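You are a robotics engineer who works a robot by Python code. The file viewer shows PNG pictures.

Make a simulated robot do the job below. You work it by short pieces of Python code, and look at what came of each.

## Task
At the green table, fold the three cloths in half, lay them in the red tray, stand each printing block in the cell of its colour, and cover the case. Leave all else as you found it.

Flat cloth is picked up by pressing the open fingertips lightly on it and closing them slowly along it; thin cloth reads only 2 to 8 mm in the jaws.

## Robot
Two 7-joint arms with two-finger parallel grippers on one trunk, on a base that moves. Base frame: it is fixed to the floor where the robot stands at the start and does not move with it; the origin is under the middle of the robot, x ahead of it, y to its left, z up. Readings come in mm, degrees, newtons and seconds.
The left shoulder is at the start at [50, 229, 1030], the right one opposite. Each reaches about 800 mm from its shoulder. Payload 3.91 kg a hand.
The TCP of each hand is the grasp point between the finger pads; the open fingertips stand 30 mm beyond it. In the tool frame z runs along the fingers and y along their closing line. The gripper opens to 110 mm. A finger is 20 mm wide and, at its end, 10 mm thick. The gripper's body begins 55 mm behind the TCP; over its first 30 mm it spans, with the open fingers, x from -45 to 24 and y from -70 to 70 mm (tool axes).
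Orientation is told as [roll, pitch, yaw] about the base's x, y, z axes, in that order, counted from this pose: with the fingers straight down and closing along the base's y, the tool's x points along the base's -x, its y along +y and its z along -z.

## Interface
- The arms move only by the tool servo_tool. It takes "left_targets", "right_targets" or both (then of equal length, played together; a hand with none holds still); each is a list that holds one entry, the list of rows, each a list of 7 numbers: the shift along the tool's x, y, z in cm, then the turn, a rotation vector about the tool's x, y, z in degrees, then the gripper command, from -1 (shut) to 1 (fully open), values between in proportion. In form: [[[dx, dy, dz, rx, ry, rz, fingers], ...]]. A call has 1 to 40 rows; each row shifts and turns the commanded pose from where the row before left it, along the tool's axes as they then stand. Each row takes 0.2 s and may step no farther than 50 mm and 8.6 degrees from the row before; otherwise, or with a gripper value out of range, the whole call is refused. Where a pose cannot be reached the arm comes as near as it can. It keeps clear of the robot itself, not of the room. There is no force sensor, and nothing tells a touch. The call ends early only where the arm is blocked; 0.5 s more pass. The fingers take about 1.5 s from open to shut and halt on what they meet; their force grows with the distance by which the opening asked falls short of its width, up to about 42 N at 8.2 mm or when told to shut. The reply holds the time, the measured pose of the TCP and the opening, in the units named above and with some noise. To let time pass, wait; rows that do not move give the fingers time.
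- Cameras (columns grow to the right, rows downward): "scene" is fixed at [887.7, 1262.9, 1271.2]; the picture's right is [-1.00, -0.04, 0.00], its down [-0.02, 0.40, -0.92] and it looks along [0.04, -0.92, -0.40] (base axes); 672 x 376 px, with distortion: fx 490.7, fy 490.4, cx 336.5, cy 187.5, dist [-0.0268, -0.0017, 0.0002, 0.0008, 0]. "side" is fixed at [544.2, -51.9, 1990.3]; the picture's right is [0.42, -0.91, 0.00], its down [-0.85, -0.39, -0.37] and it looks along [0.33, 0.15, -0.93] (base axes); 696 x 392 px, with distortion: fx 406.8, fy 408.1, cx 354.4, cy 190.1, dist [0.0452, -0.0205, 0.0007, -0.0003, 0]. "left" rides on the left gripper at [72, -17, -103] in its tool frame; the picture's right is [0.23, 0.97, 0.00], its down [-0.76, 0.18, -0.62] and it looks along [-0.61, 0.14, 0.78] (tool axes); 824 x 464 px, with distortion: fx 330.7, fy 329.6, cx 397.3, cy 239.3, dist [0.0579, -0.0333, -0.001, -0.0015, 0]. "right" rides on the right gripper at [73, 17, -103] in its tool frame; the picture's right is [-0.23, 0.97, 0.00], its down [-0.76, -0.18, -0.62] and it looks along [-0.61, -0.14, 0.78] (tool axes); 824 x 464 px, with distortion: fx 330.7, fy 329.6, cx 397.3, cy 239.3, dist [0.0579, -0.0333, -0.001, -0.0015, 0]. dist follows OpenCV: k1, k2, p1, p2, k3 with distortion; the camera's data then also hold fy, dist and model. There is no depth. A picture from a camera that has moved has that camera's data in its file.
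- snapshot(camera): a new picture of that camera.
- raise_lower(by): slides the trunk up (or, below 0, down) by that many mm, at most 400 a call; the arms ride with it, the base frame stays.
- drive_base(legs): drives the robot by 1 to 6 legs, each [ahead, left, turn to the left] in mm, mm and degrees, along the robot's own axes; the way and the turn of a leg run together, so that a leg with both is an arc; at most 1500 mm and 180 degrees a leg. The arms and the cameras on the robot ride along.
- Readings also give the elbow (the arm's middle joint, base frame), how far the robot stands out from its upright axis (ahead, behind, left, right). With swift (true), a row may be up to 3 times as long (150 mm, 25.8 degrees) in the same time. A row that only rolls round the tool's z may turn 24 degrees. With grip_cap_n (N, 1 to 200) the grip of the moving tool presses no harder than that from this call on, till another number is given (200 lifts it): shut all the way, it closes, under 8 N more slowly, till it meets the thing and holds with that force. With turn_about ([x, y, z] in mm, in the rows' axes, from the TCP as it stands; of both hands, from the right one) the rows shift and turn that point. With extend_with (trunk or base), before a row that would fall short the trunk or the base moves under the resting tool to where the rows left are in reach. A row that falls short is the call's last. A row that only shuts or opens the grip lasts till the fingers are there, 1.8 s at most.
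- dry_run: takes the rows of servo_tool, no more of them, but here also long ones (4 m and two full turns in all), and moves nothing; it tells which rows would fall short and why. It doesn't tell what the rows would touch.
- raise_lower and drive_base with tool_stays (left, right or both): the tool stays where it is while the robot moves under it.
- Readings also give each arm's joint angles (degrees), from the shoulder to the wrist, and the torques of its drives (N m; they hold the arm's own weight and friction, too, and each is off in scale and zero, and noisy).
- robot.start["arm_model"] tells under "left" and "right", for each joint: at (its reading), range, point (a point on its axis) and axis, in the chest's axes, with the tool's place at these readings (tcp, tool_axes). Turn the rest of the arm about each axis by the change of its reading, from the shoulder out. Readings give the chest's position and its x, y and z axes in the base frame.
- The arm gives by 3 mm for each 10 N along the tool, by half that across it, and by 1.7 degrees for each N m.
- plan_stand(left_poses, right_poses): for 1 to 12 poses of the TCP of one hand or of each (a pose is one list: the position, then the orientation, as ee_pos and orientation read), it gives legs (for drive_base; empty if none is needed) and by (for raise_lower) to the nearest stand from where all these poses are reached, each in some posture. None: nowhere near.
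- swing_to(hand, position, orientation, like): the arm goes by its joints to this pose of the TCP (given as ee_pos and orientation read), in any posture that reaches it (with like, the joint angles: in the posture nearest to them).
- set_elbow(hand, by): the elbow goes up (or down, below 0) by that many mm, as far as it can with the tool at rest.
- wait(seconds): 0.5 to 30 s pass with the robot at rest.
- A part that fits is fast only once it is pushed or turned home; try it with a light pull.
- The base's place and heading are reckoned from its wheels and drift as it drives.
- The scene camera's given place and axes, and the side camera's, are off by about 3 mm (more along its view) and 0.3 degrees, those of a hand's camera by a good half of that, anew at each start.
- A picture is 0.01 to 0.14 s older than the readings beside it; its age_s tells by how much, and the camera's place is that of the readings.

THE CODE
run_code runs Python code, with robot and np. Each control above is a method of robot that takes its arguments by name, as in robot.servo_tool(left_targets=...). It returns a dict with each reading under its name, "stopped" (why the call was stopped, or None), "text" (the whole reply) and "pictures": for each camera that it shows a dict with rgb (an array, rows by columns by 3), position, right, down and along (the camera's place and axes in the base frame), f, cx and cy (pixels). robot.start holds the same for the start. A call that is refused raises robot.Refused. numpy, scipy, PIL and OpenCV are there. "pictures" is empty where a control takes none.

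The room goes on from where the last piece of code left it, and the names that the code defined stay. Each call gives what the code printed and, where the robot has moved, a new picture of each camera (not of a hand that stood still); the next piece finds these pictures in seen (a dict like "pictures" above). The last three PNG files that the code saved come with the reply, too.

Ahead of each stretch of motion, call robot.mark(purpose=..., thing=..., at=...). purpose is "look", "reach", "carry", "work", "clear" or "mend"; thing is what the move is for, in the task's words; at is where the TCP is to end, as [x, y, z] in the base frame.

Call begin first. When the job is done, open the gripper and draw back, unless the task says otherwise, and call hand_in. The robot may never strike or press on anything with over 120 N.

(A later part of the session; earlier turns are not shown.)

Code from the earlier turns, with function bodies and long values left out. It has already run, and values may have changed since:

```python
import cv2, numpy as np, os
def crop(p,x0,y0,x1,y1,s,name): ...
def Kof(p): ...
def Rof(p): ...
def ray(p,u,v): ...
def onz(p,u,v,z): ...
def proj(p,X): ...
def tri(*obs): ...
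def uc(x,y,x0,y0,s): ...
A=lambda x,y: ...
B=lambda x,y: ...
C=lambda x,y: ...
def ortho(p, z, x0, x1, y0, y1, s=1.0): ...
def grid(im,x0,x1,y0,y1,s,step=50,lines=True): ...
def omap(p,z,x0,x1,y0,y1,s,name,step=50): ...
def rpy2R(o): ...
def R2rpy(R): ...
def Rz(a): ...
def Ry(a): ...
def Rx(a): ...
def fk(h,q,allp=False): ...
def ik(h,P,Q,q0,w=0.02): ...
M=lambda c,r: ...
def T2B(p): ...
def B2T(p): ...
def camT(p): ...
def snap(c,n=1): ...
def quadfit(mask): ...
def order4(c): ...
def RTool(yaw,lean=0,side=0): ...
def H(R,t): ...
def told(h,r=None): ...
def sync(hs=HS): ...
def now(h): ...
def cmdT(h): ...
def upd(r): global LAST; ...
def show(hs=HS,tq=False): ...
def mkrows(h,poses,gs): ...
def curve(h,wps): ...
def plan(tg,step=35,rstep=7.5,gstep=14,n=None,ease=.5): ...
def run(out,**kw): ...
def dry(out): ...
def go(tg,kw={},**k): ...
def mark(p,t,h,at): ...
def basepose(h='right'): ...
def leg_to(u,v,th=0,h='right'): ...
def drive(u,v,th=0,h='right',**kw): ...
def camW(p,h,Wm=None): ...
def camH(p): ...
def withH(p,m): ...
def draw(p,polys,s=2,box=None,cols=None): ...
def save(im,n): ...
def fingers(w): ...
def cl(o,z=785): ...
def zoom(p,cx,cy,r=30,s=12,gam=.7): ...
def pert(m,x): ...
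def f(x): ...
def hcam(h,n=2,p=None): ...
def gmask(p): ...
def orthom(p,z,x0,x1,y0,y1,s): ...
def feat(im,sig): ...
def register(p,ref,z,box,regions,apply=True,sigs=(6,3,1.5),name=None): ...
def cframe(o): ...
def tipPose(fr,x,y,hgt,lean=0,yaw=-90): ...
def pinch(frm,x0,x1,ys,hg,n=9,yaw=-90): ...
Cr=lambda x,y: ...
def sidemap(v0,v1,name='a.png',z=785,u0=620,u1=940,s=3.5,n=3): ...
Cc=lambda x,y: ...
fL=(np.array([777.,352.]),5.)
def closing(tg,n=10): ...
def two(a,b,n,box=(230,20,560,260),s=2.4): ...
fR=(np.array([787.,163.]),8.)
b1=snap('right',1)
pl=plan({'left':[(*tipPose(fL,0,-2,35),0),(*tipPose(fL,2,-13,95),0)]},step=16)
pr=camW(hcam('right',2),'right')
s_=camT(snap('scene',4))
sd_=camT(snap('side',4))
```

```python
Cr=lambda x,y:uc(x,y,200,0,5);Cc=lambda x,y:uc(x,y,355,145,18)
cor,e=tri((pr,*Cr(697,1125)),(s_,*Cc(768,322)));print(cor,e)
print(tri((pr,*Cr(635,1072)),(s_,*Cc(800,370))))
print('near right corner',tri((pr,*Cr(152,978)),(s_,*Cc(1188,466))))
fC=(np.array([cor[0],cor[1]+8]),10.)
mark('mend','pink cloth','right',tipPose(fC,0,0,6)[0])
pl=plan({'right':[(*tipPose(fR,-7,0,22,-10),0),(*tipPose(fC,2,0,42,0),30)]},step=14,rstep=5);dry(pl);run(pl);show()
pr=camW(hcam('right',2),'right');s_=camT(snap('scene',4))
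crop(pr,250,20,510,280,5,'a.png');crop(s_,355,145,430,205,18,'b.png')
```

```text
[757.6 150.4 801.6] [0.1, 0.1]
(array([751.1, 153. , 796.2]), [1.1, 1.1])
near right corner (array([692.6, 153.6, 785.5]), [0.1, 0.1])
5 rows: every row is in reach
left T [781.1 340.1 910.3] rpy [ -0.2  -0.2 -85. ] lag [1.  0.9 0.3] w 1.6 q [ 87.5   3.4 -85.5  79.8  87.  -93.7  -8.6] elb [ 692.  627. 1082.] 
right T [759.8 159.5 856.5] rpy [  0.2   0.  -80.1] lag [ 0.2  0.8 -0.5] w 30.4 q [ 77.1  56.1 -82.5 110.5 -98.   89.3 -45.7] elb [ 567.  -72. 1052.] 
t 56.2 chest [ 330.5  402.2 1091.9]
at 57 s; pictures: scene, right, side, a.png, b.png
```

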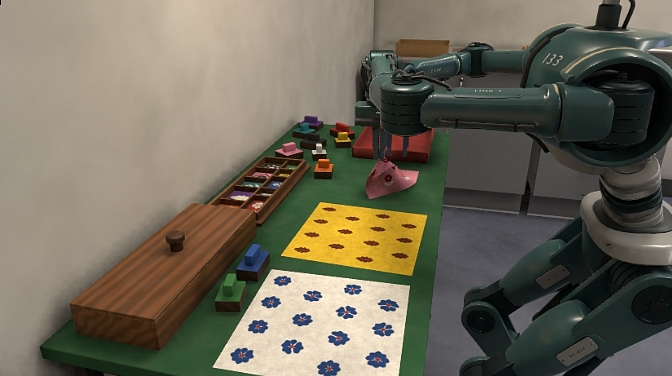

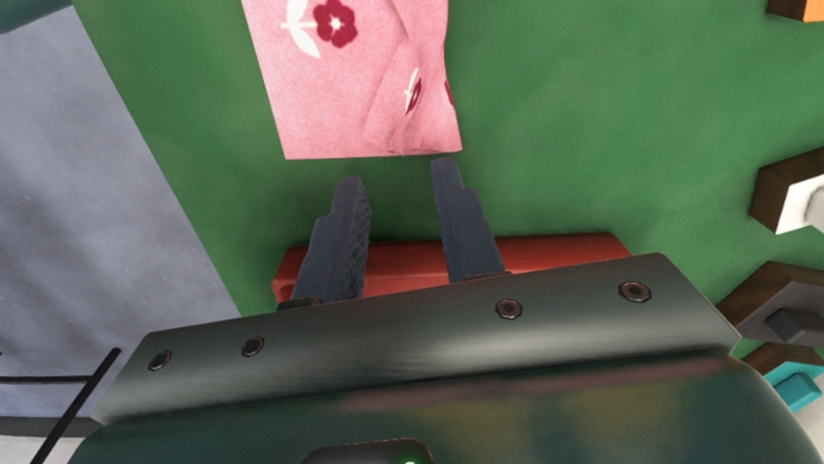

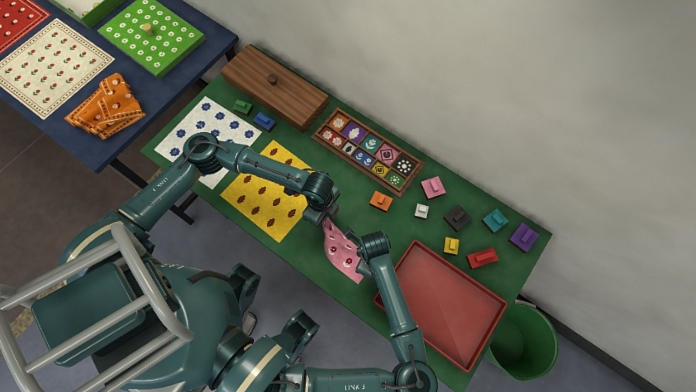

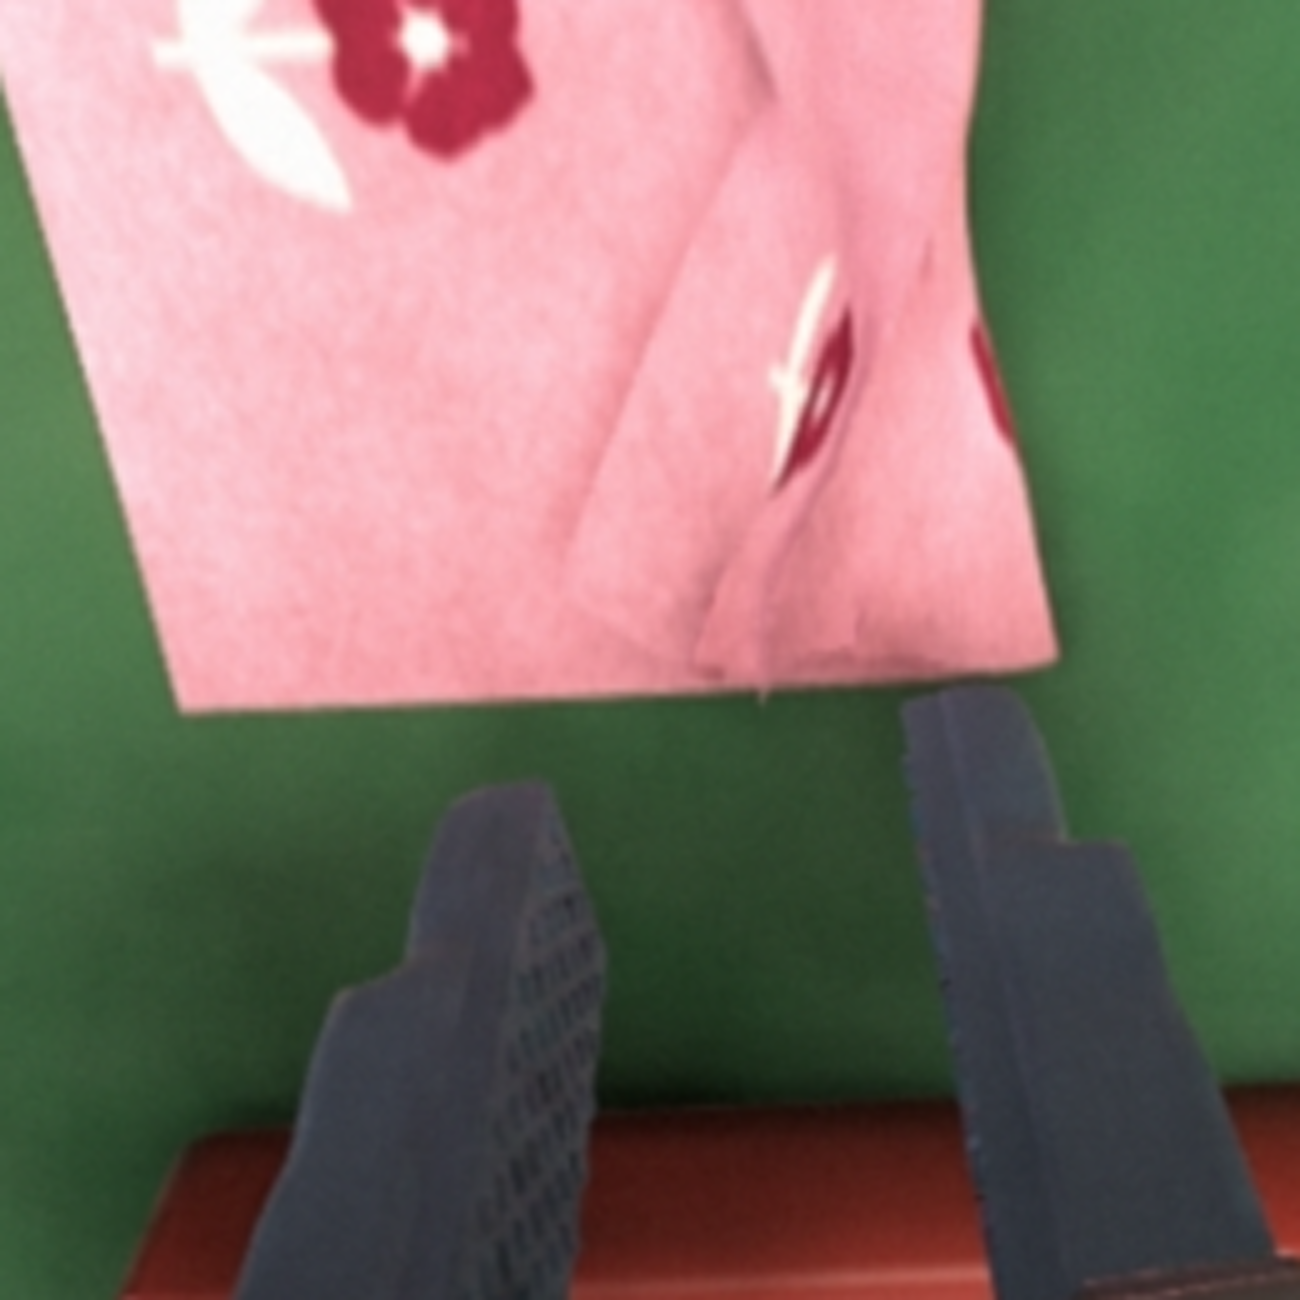

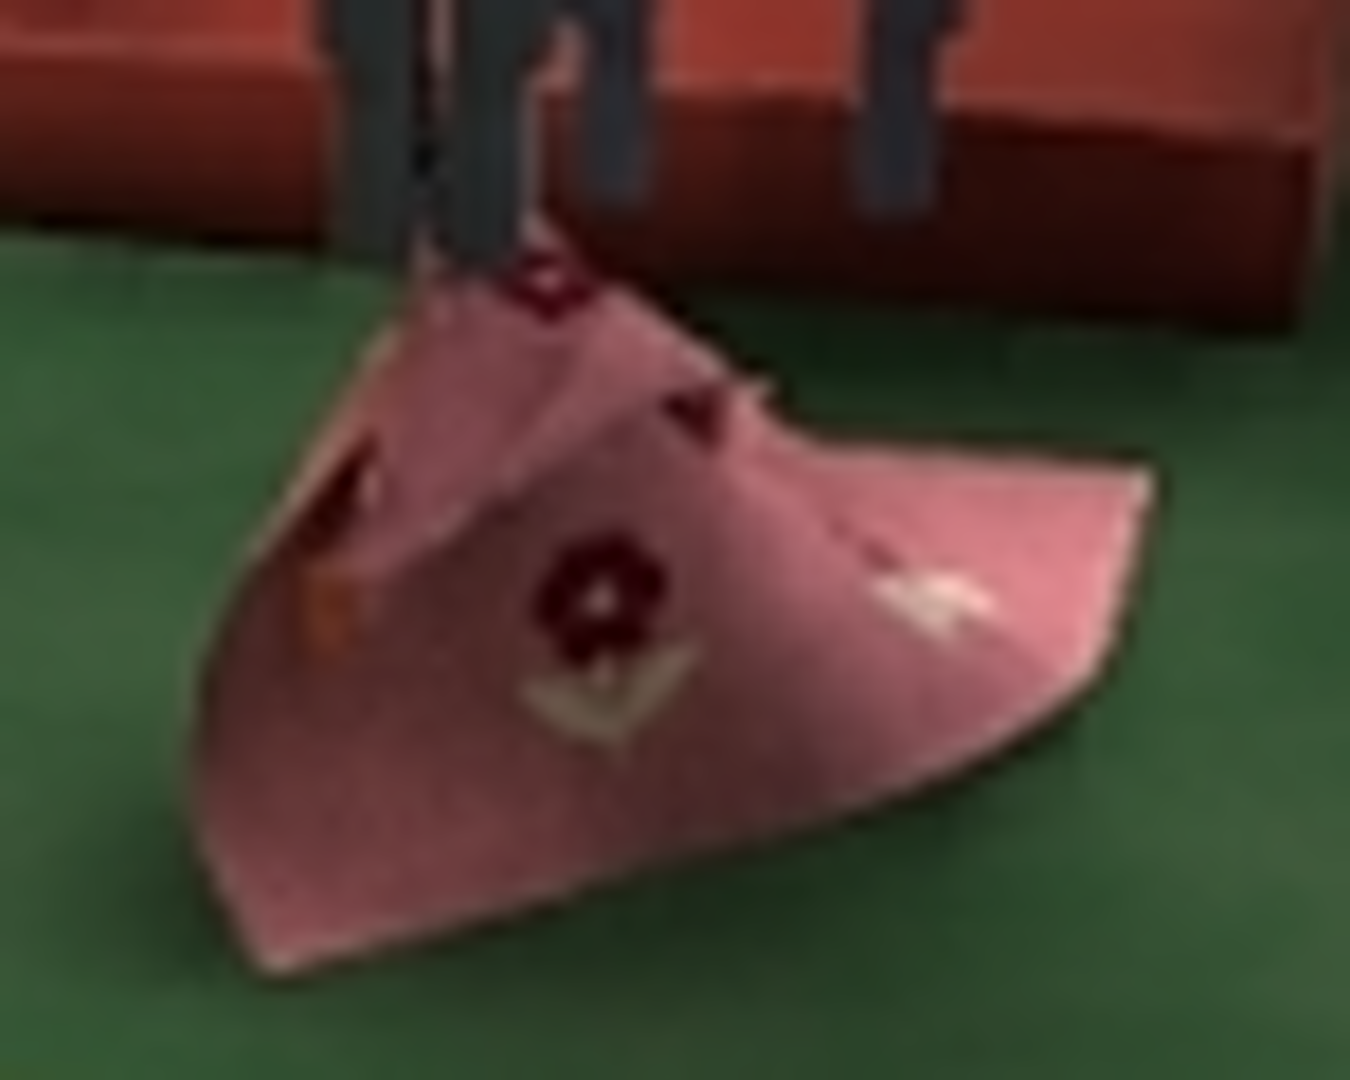

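```python
Cr=lambda x,y:uc(x,y,250,20,5)
cor,e=tri((pr,*Cr(763,697)),(s_,*Cc(775,383)));print(cor,e)
print('near corner',tri((pr,*Cr(180,712)),(s_,*Cc(1155,468))),onz(pr,*Cr(1058,658),789),onz(pr,*Cr(815,410),795),onz(pr,*Cr(570,590),790))
omap(pr,795,690,810,130,240,8,'a.png',10)
```

```text
[759.  156.7 793.8] [3.7, 3.7]
near corner (array([697.4, 155.1, 785.2]), [0.1, 0.1]) [794.6 157.7 789. ] [769.  186.4 795. ] [743.2 168.6 790. ]
at 57 s; pictures: a.png
```

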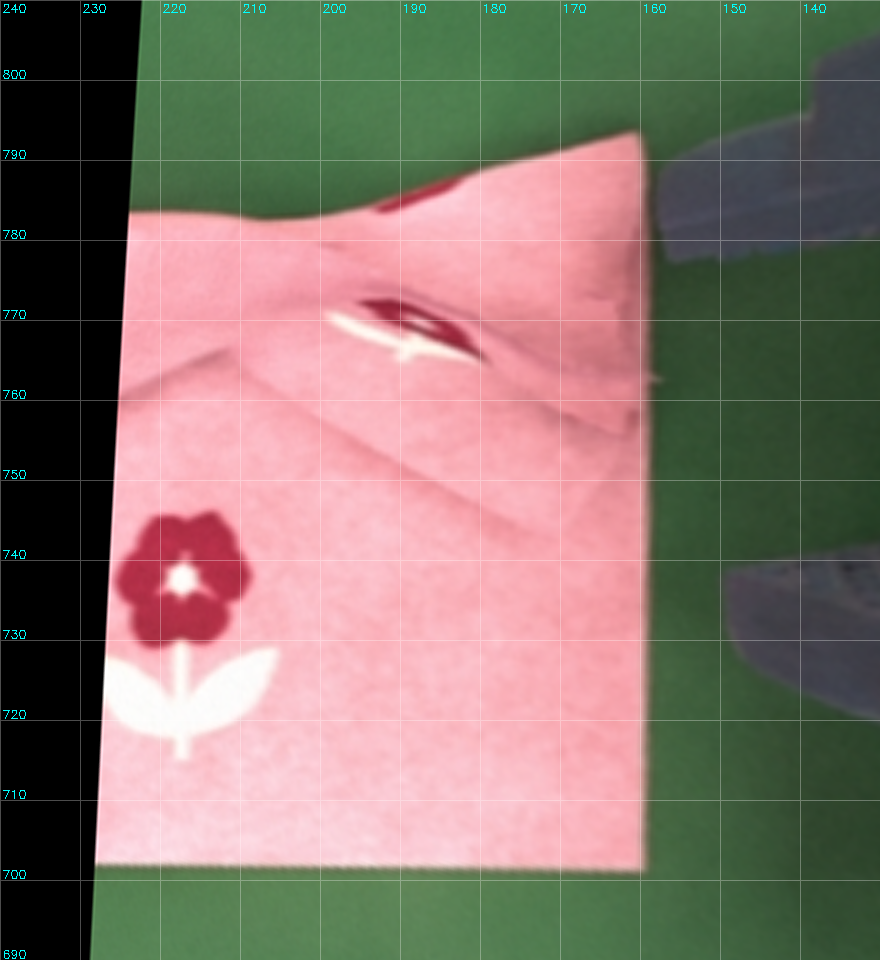

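```python
fC=(np.array([761.,166.]),-12.)
pl=plan({'right':[(*tipPose(fC,0,0,22),30),(*tipPose(fC,0,0,5),30)]},step=12,rstep=7);dry(pl);run(pl)
b1=snap('right',1)
closing({'right':tipPose(fC,0,0,4.5)},6);show(('right',))
two(b1,snap('right',1),'a.png')
```

```text
6 rows: every row is in reach
right T [761.3 166.8 819. ] rpy [   0.2   -0.1 -101.8] lag [ 0.3  0.8 -0.5] w 1.6 q [  74.1   54.2  -85.4  108.7 -101.7   85.1  -23.3] elb [ 573.  -65. 1039.] 
t 61.7 chest [ 330.5  402.2 1091.4]
at 62 s; pictures: scene, right, side, a.png
```

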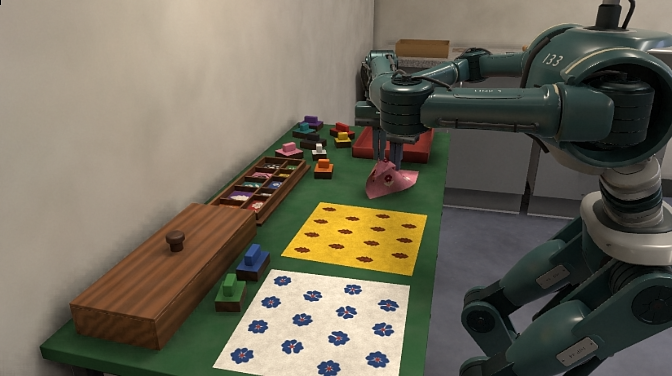

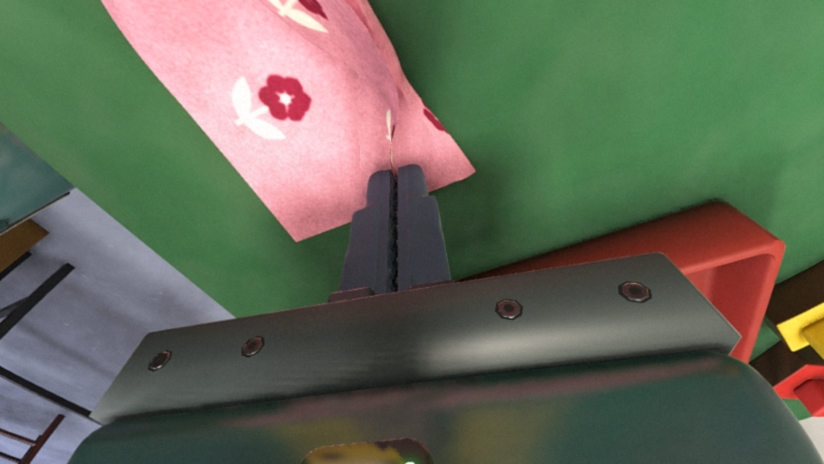

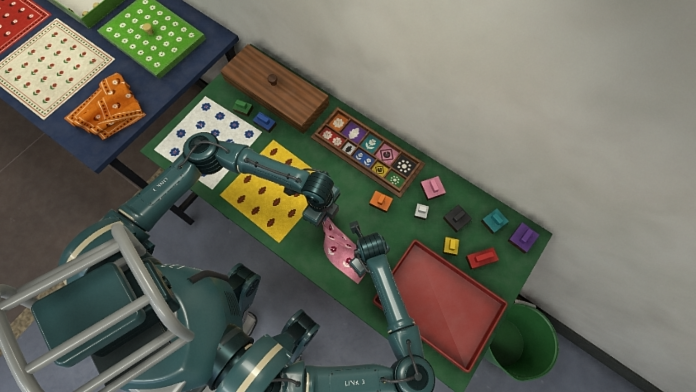

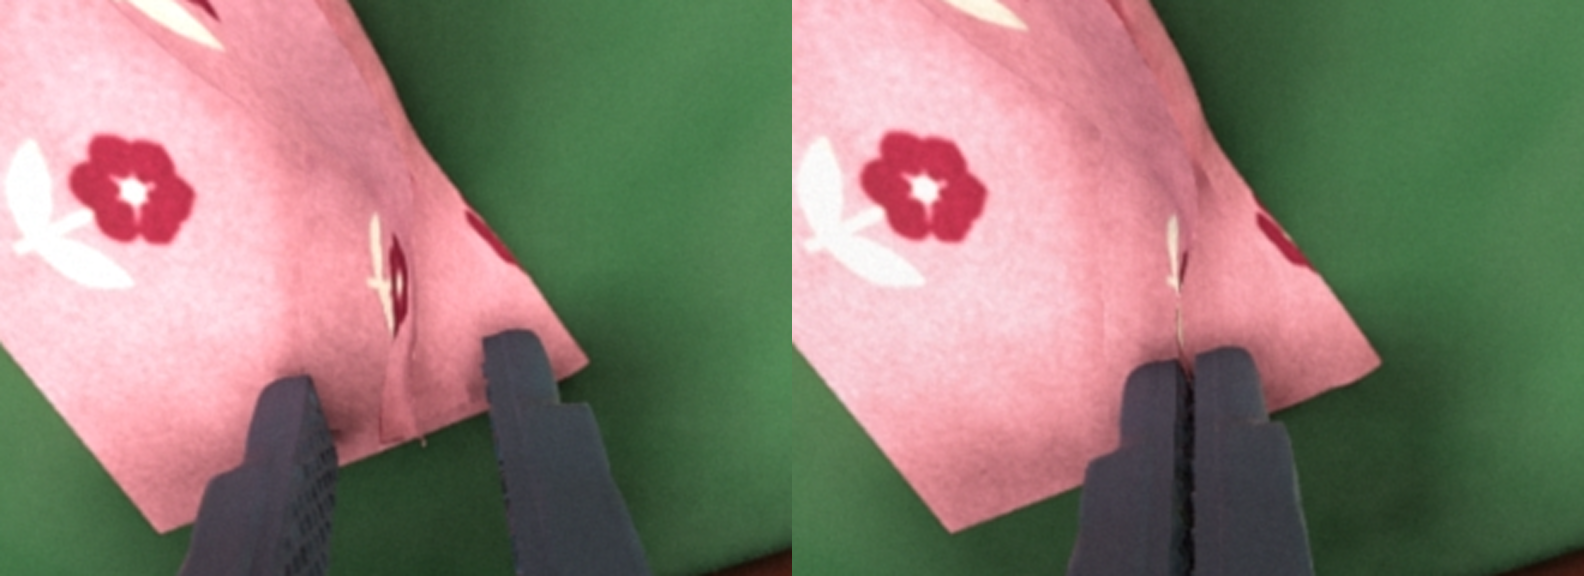

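```python
F0=(np.zeros(2),0.)
def tp(u,v,hg,lean=0,yaw=-90): return tipPose(F0,u,v,hg,lean,yaw)
mark('mend','pink cloth','left',tp(790,372,10)[0])
pl=plan({'left':[(*tp(740,338,128),0),(*tp(690,345,122),0),(*tp(728,358,82),0),(*tp(768,368,40),0),(*tp(795,372,12),0)],
 'right':[(*tp(762,165,20,0,-98),0),(*tp(765,163,28,0,-94),0),(*tp(775,162,34,0,-90),0),(*tp(785,160,38),0),(*tp(795,160,40),0)]},step=20);dry(pl);run(pl);show()
crop(snap('scene',3),340,130,450,215,12,'c.png');sidemap(90,430,'a.png',788,620,880,4)
```

```text
15 rows: every row is in reach
left T [795.8 372.  827.5] rpy [  0.1   0.2 -90.1] lag [0.8 0.  0.5] w 1.6 q [ 80.9   7.9 -91.7  79.7  81.6 -85.7 -17.5] elb [ 687.  651. 1044.] 
right T [795.5 160.4 854.3] rpy [ -0.1   0.1 -89.9] lag [ 0.5  0.4 -0.7] w 1.6 q [ 78.4  51.5 -83.2 101.4 -97.4  89.1 -40.3] elb [ 587.  -56. 1052.] 
t 65.3 chest [ 330.5  402.2 1091.5]
at 66 s; pictures: scene, right, left, side, c.png, a.png
```

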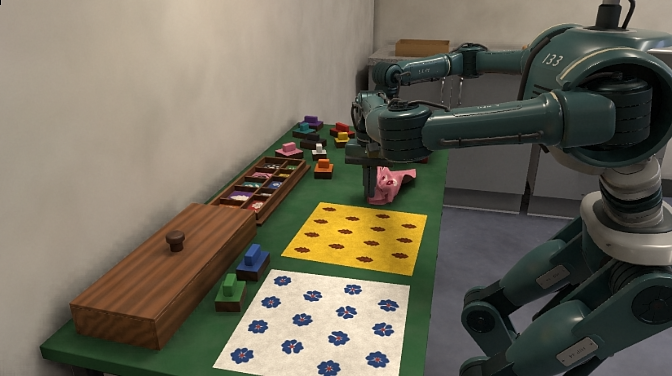

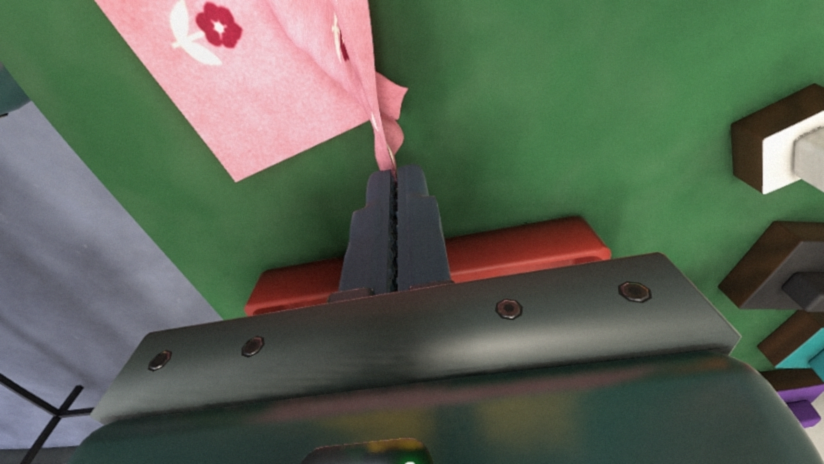

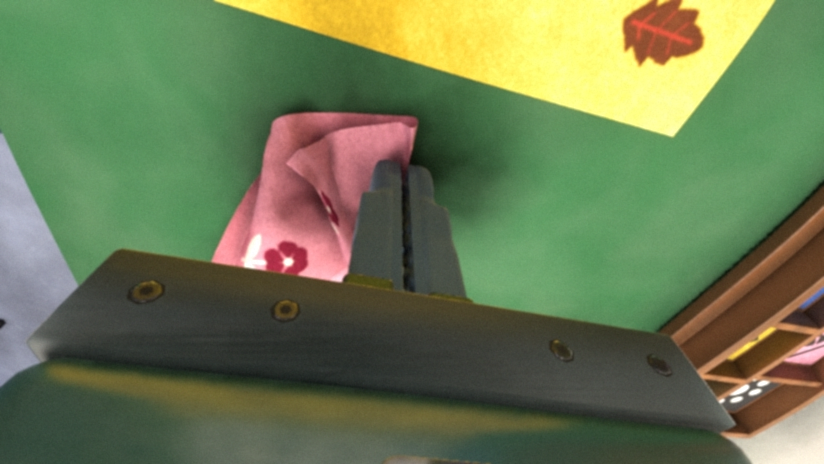

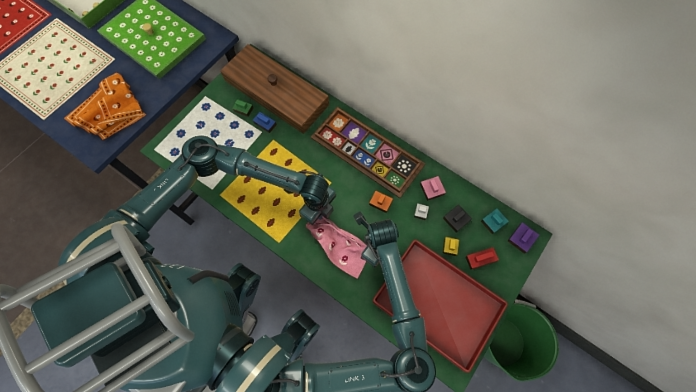

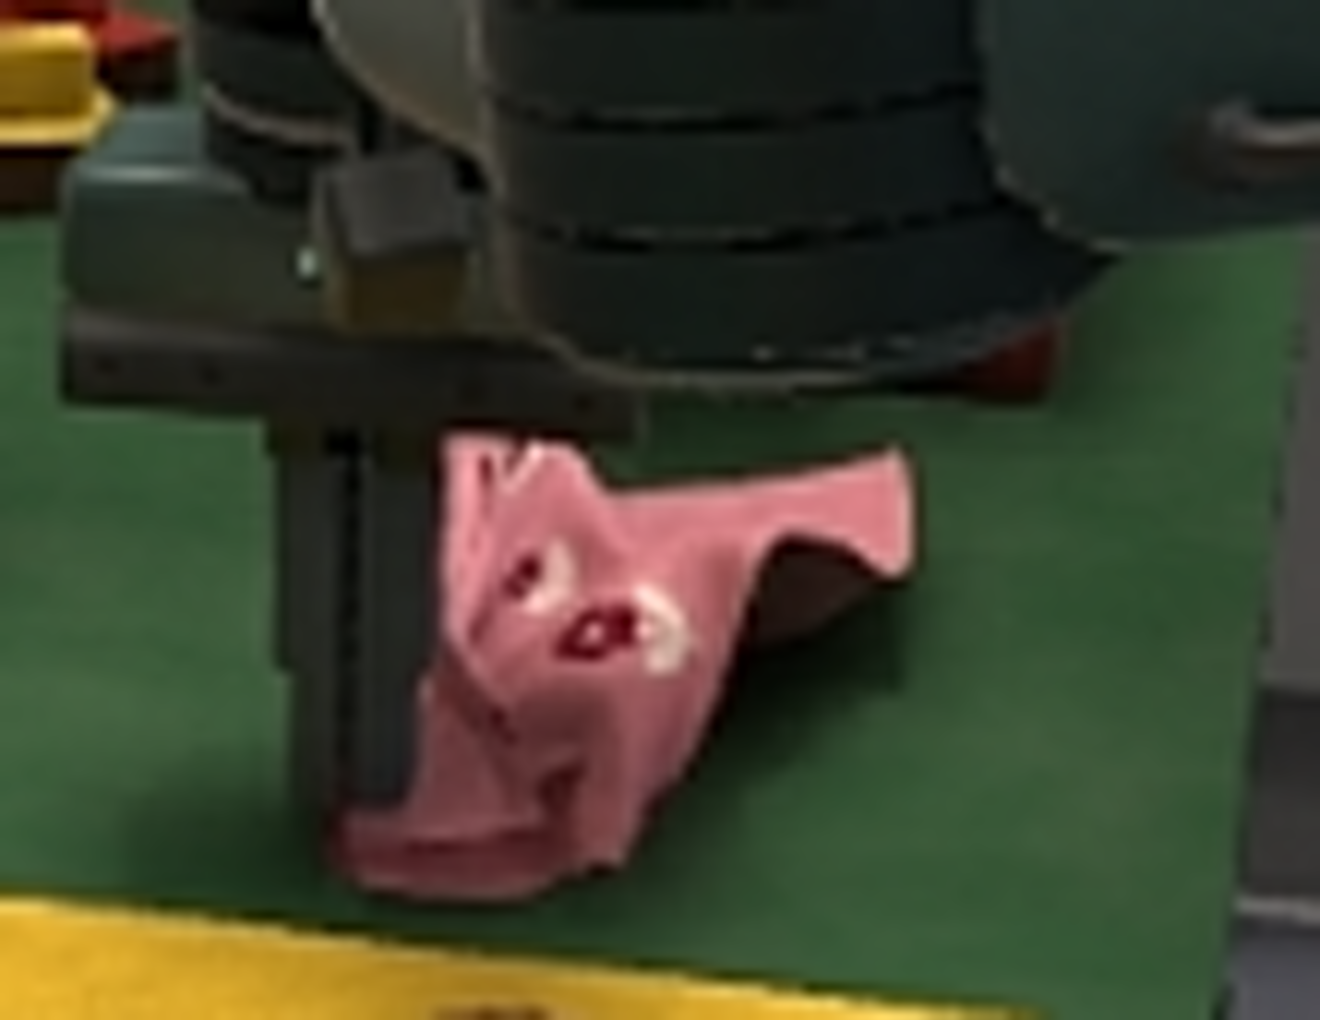

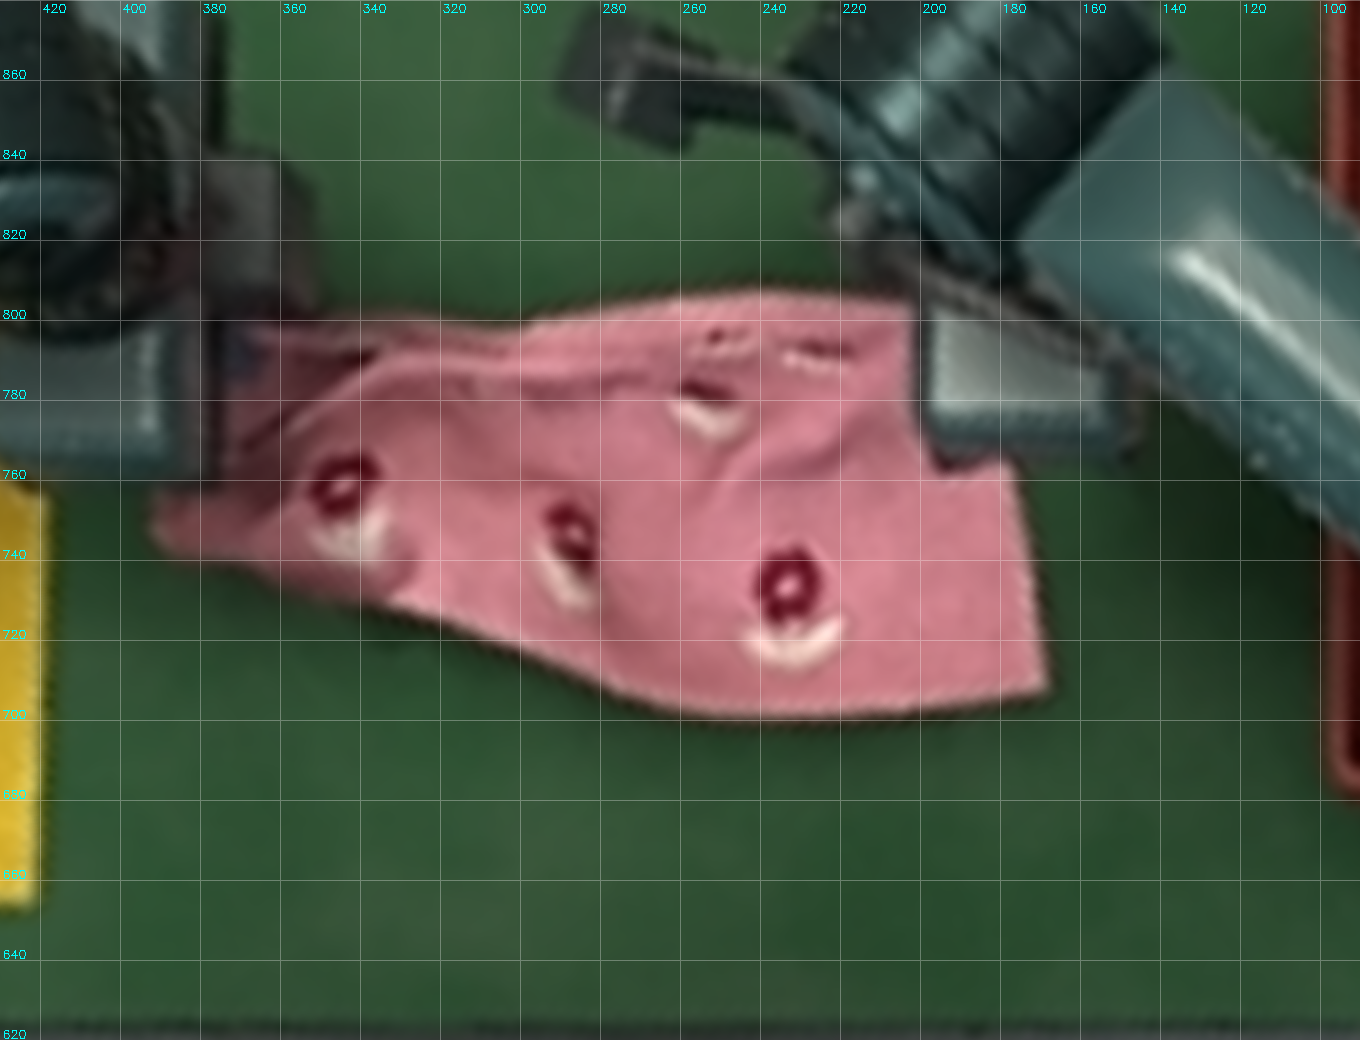

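```python
mark('mend','pink cloth','left',tp(760,368,6)[0])
pl=plan({'left':[(*tp(795,372,16),20),(*tp(785,372,45),32),(*tp(762,370,55),34)]},step=18,gstep=10);run(pl);show()
plf=camW(hcam('left',2),'left');s_=camT(snap('scene',4))
crop(plf,260,20,520,240,5,'a.png');crop(s_,355,150,430,210,18,'b.png');omap(plf,795,700,840,290,420,7,'c.png',10)
```

```text
left T [762.2 370.7 870.8] rpy [  0.3   0.1 -90.1] lag [0.2 0.7 0.8] w 33.8 q [ 84.    9.9 -88.7  89.6  83.8 -90.3 -10.3] elb [ 689.  662. 1062.] 
right T [795.5 160.4 854.2] rpy [ -0.1   0.1 -90. ] lag [ 0.5  0.4 -0.8] w 1.6 q [ 78.4  51.5 -83.3 101.4 -97.4  89.1 -40.2] elb [ 587.  -56. 1052.] 
t 67.7 chest [ 330.5  402.2 1091.5]
at 68 s; pictures: scene, left, side, a.png, b.png, c.png
```

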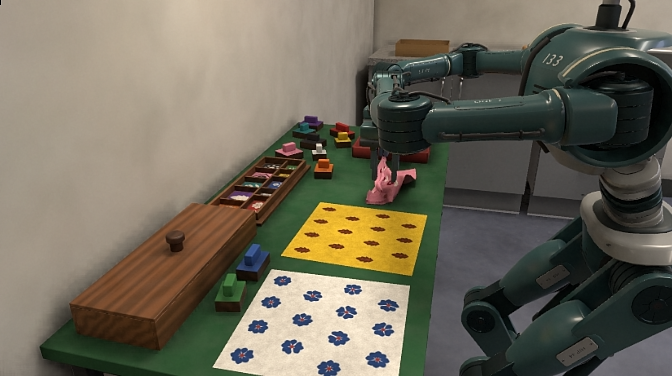

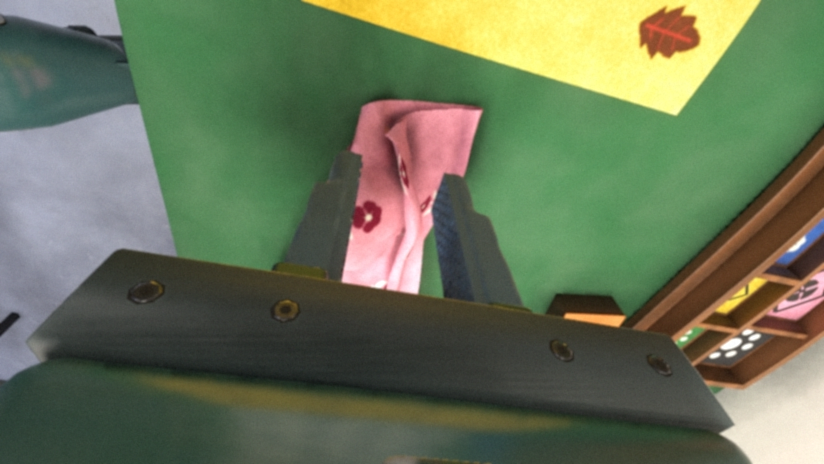

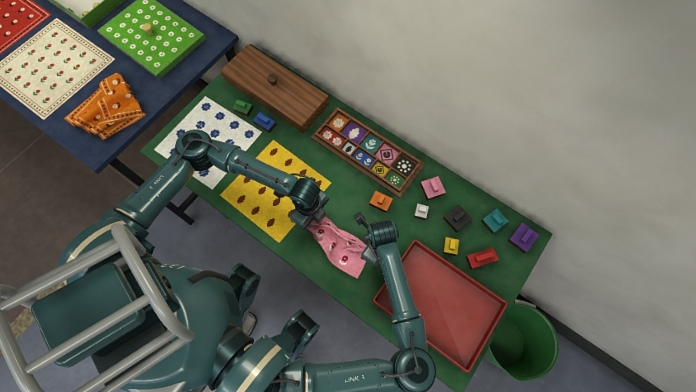

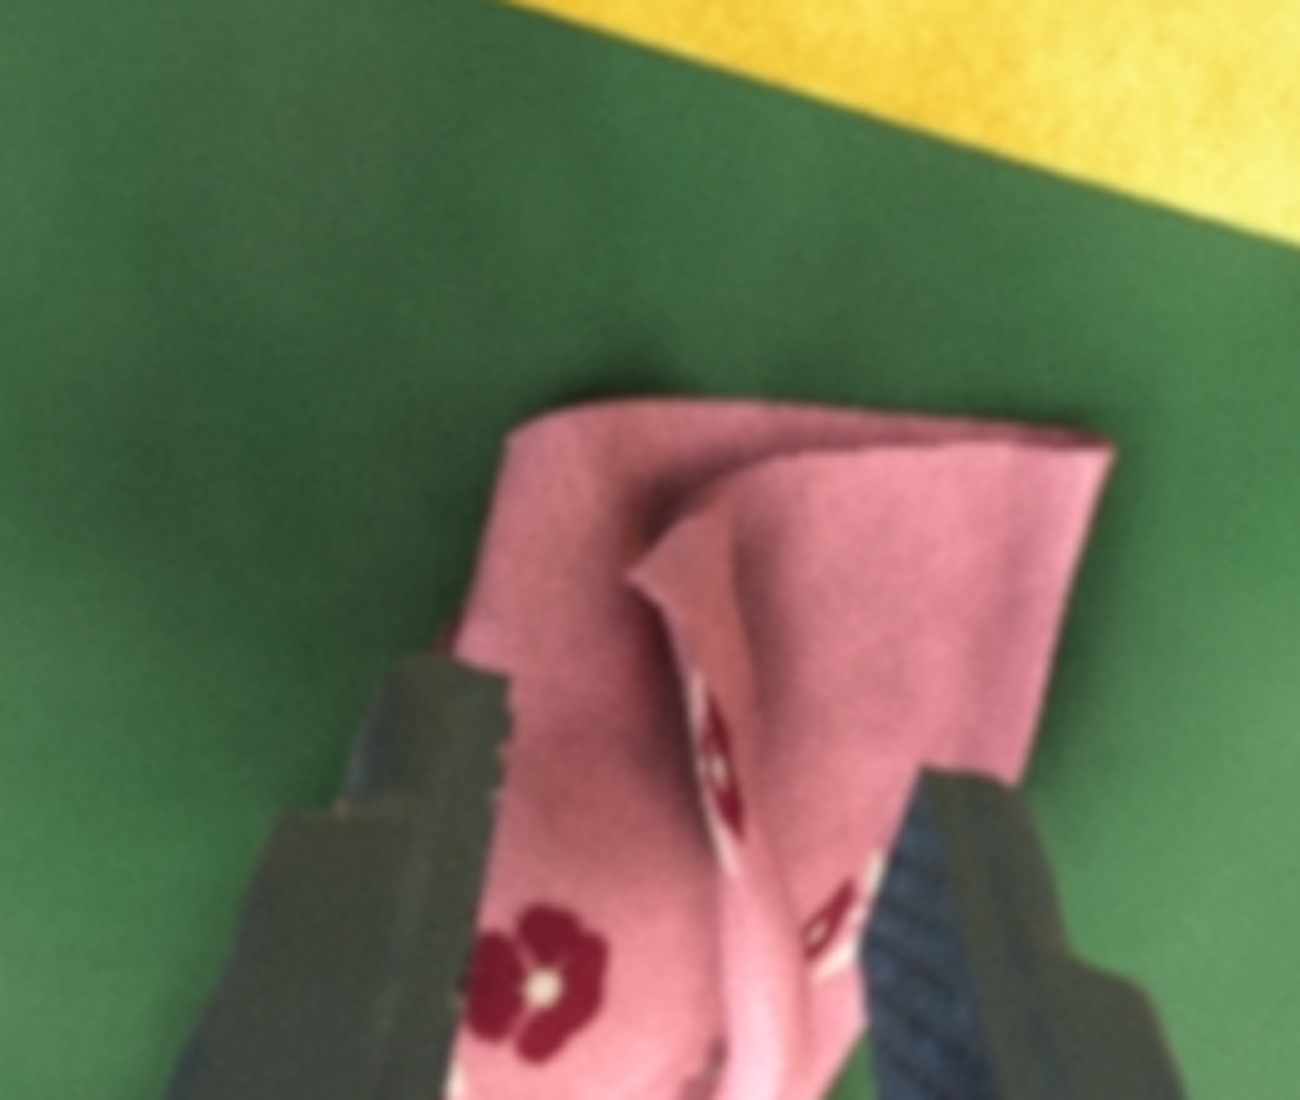

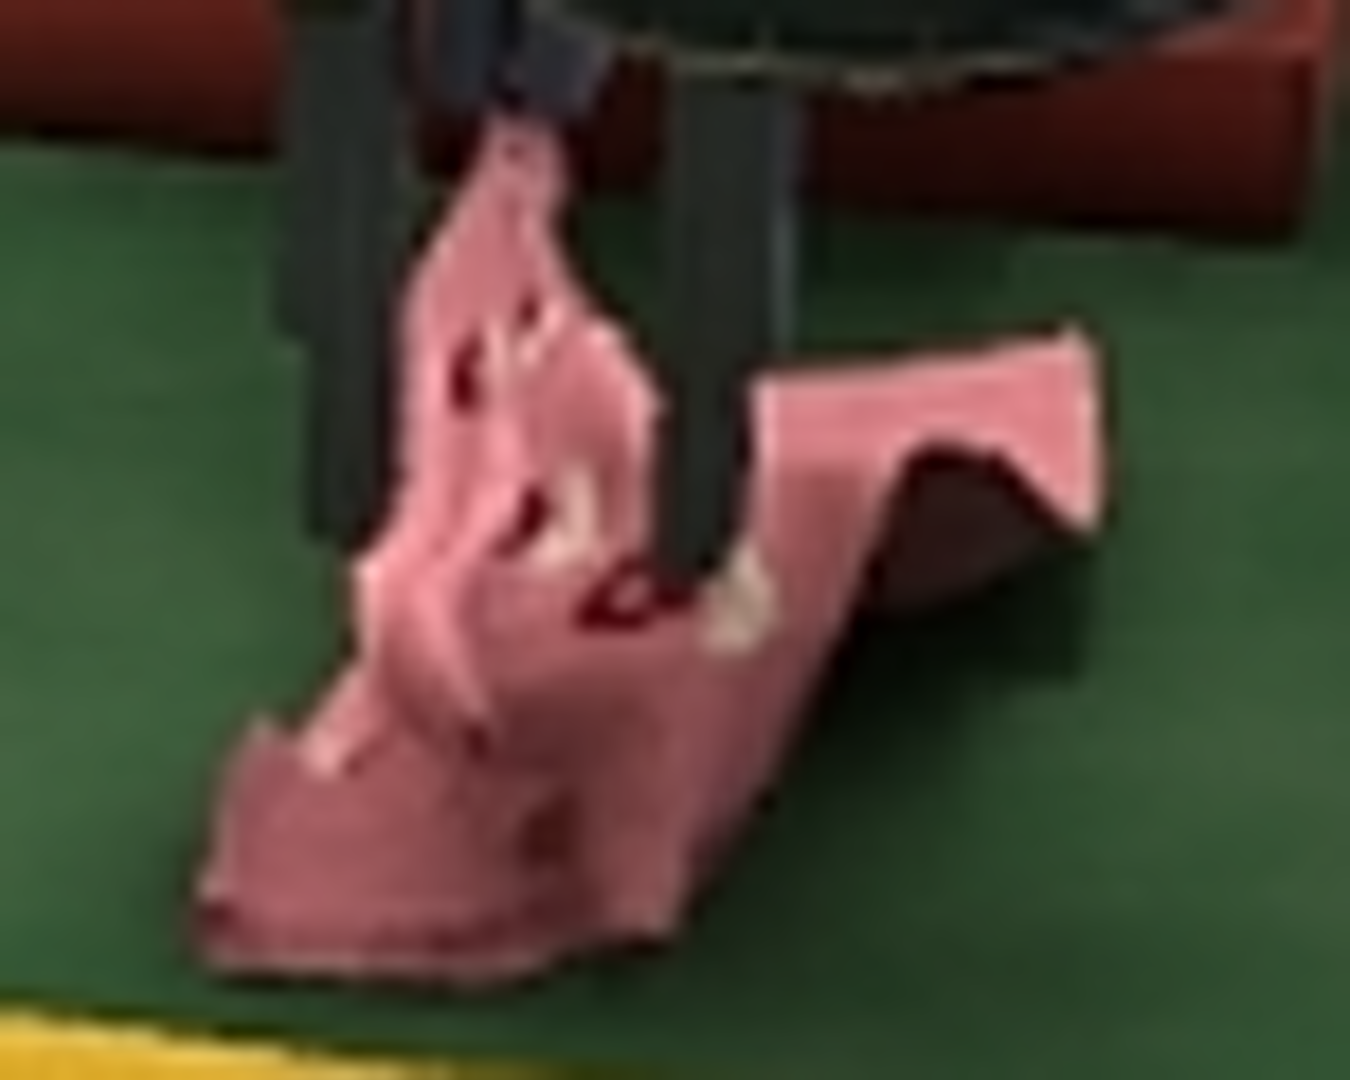

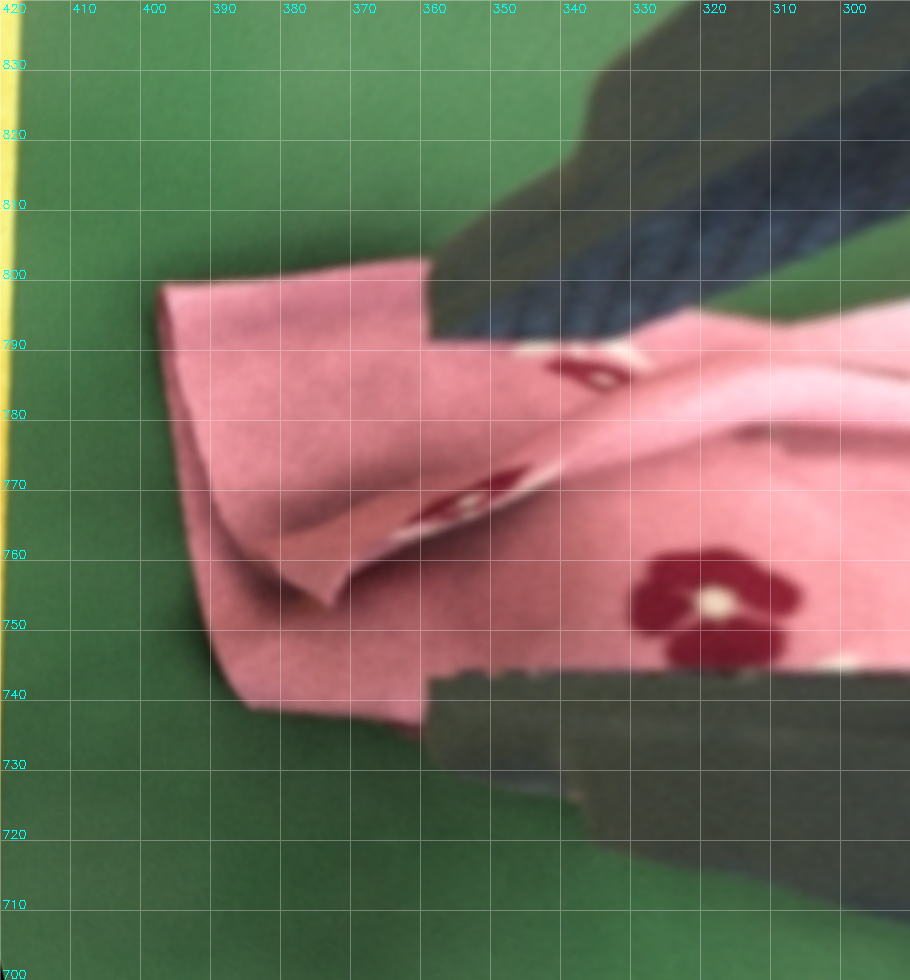

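```python
ap,e=tri((plf,402.4,173),(s_,381.5,191.2));print(ap,e)
fD=(np.array([762.,374.]),18.)
pl=plan({'left':[(*tipPose(fD,0,0,32),34),(*tipPose(fD,0,0,11),34)]},step=14,rstep=7);dry(pl);run(pl)
b1=snap('left',1)
closing({'left':tipPose(fD,0,0,10)},5);show(('left',))
two(b1,snap('left',1),'a.png')
```

```text
[767.6 356.9 802.7] [0.7, 0.7]
5 rows: every row is in reach
left T [762.8 374.8 825.4] rpy [ -0.1   0.  -72. ] lag [0.8 0.8 0.4] w 1.8 q [ 79.6  10.3 -91.5  88.3  79.9 -86.3   6.6] elb [ 685.  665. 1038.] 
t 71.5 chest [ 330.4  402.2 1093. ]
at 72 s; pictures: scene, left, side, a.png
```

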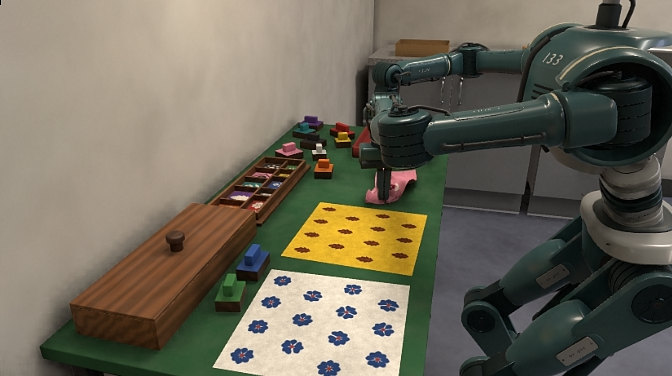

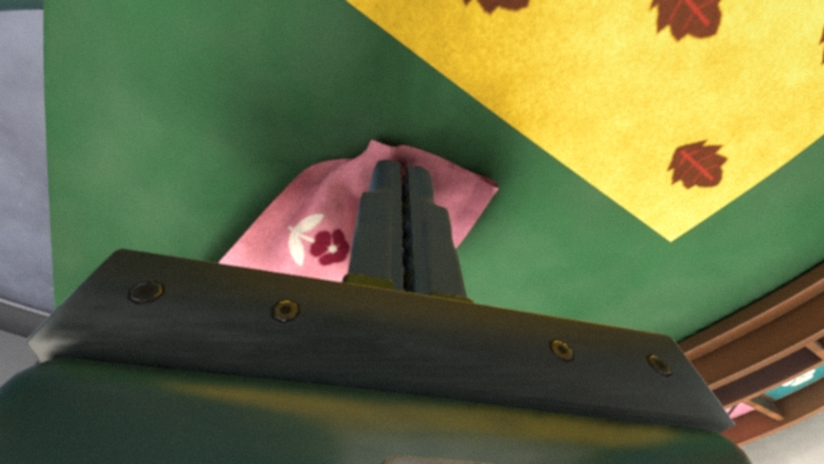

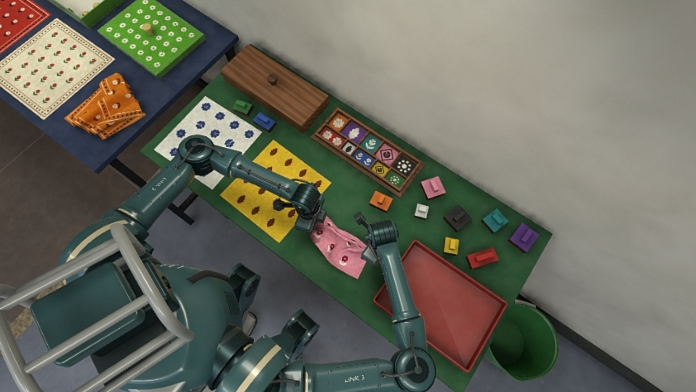

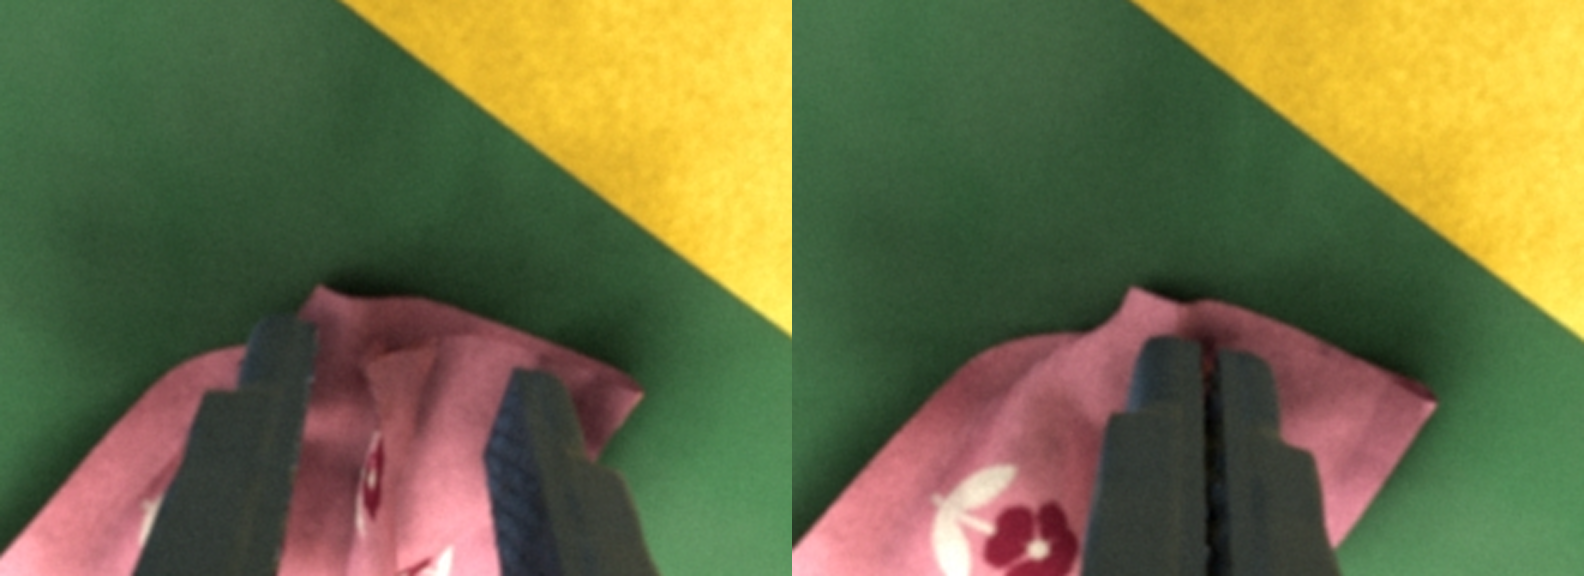

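```python
mark('mend','pink cloth','right',tp(730,145,245)[0])
pl=plan({'left':[(*tp(765,372,70,4,-84),0),(*tp(750,368,170,10),0),(*tp(730,366,245,15),0)],
 'right':[(*tp(775,154,80,4),0),(*tp(750,147,170,10),0),(*tp(730,143,245,15),0)]},step=25);dry(pl);run(pl);show()
crop(snap('scene',3),330,90,470,215,9,'c.png');crop(snap('side',3),280,190,410,320,9,'a.png')
```

```text
11 rows: every row is in reach
left T [ 722.4  366.1 1059.3] rpy [ 15.    0.3 -90. ] lag [0.2 0.1 0.3] w 1.8 q [107.5   9.7 -80.2 100.5  94.3 -99.9   1.5] elb [ 676.  661. 1189.] 
right T [ 723.2  144.  1059. ] rpy [ 15.   -0.2 -89.9] lag [1. 1. 0.] w 1.6 q [ 99.2  63.3 -69.  122.1 -83.8 104.9 -30.8] elb [ 535.  -94. 1124.] 
t 74.2 chest [ 330.3  402.3 1092. ]
at 75 s; pictures: scene, right, left, side, c.png, a.png
```

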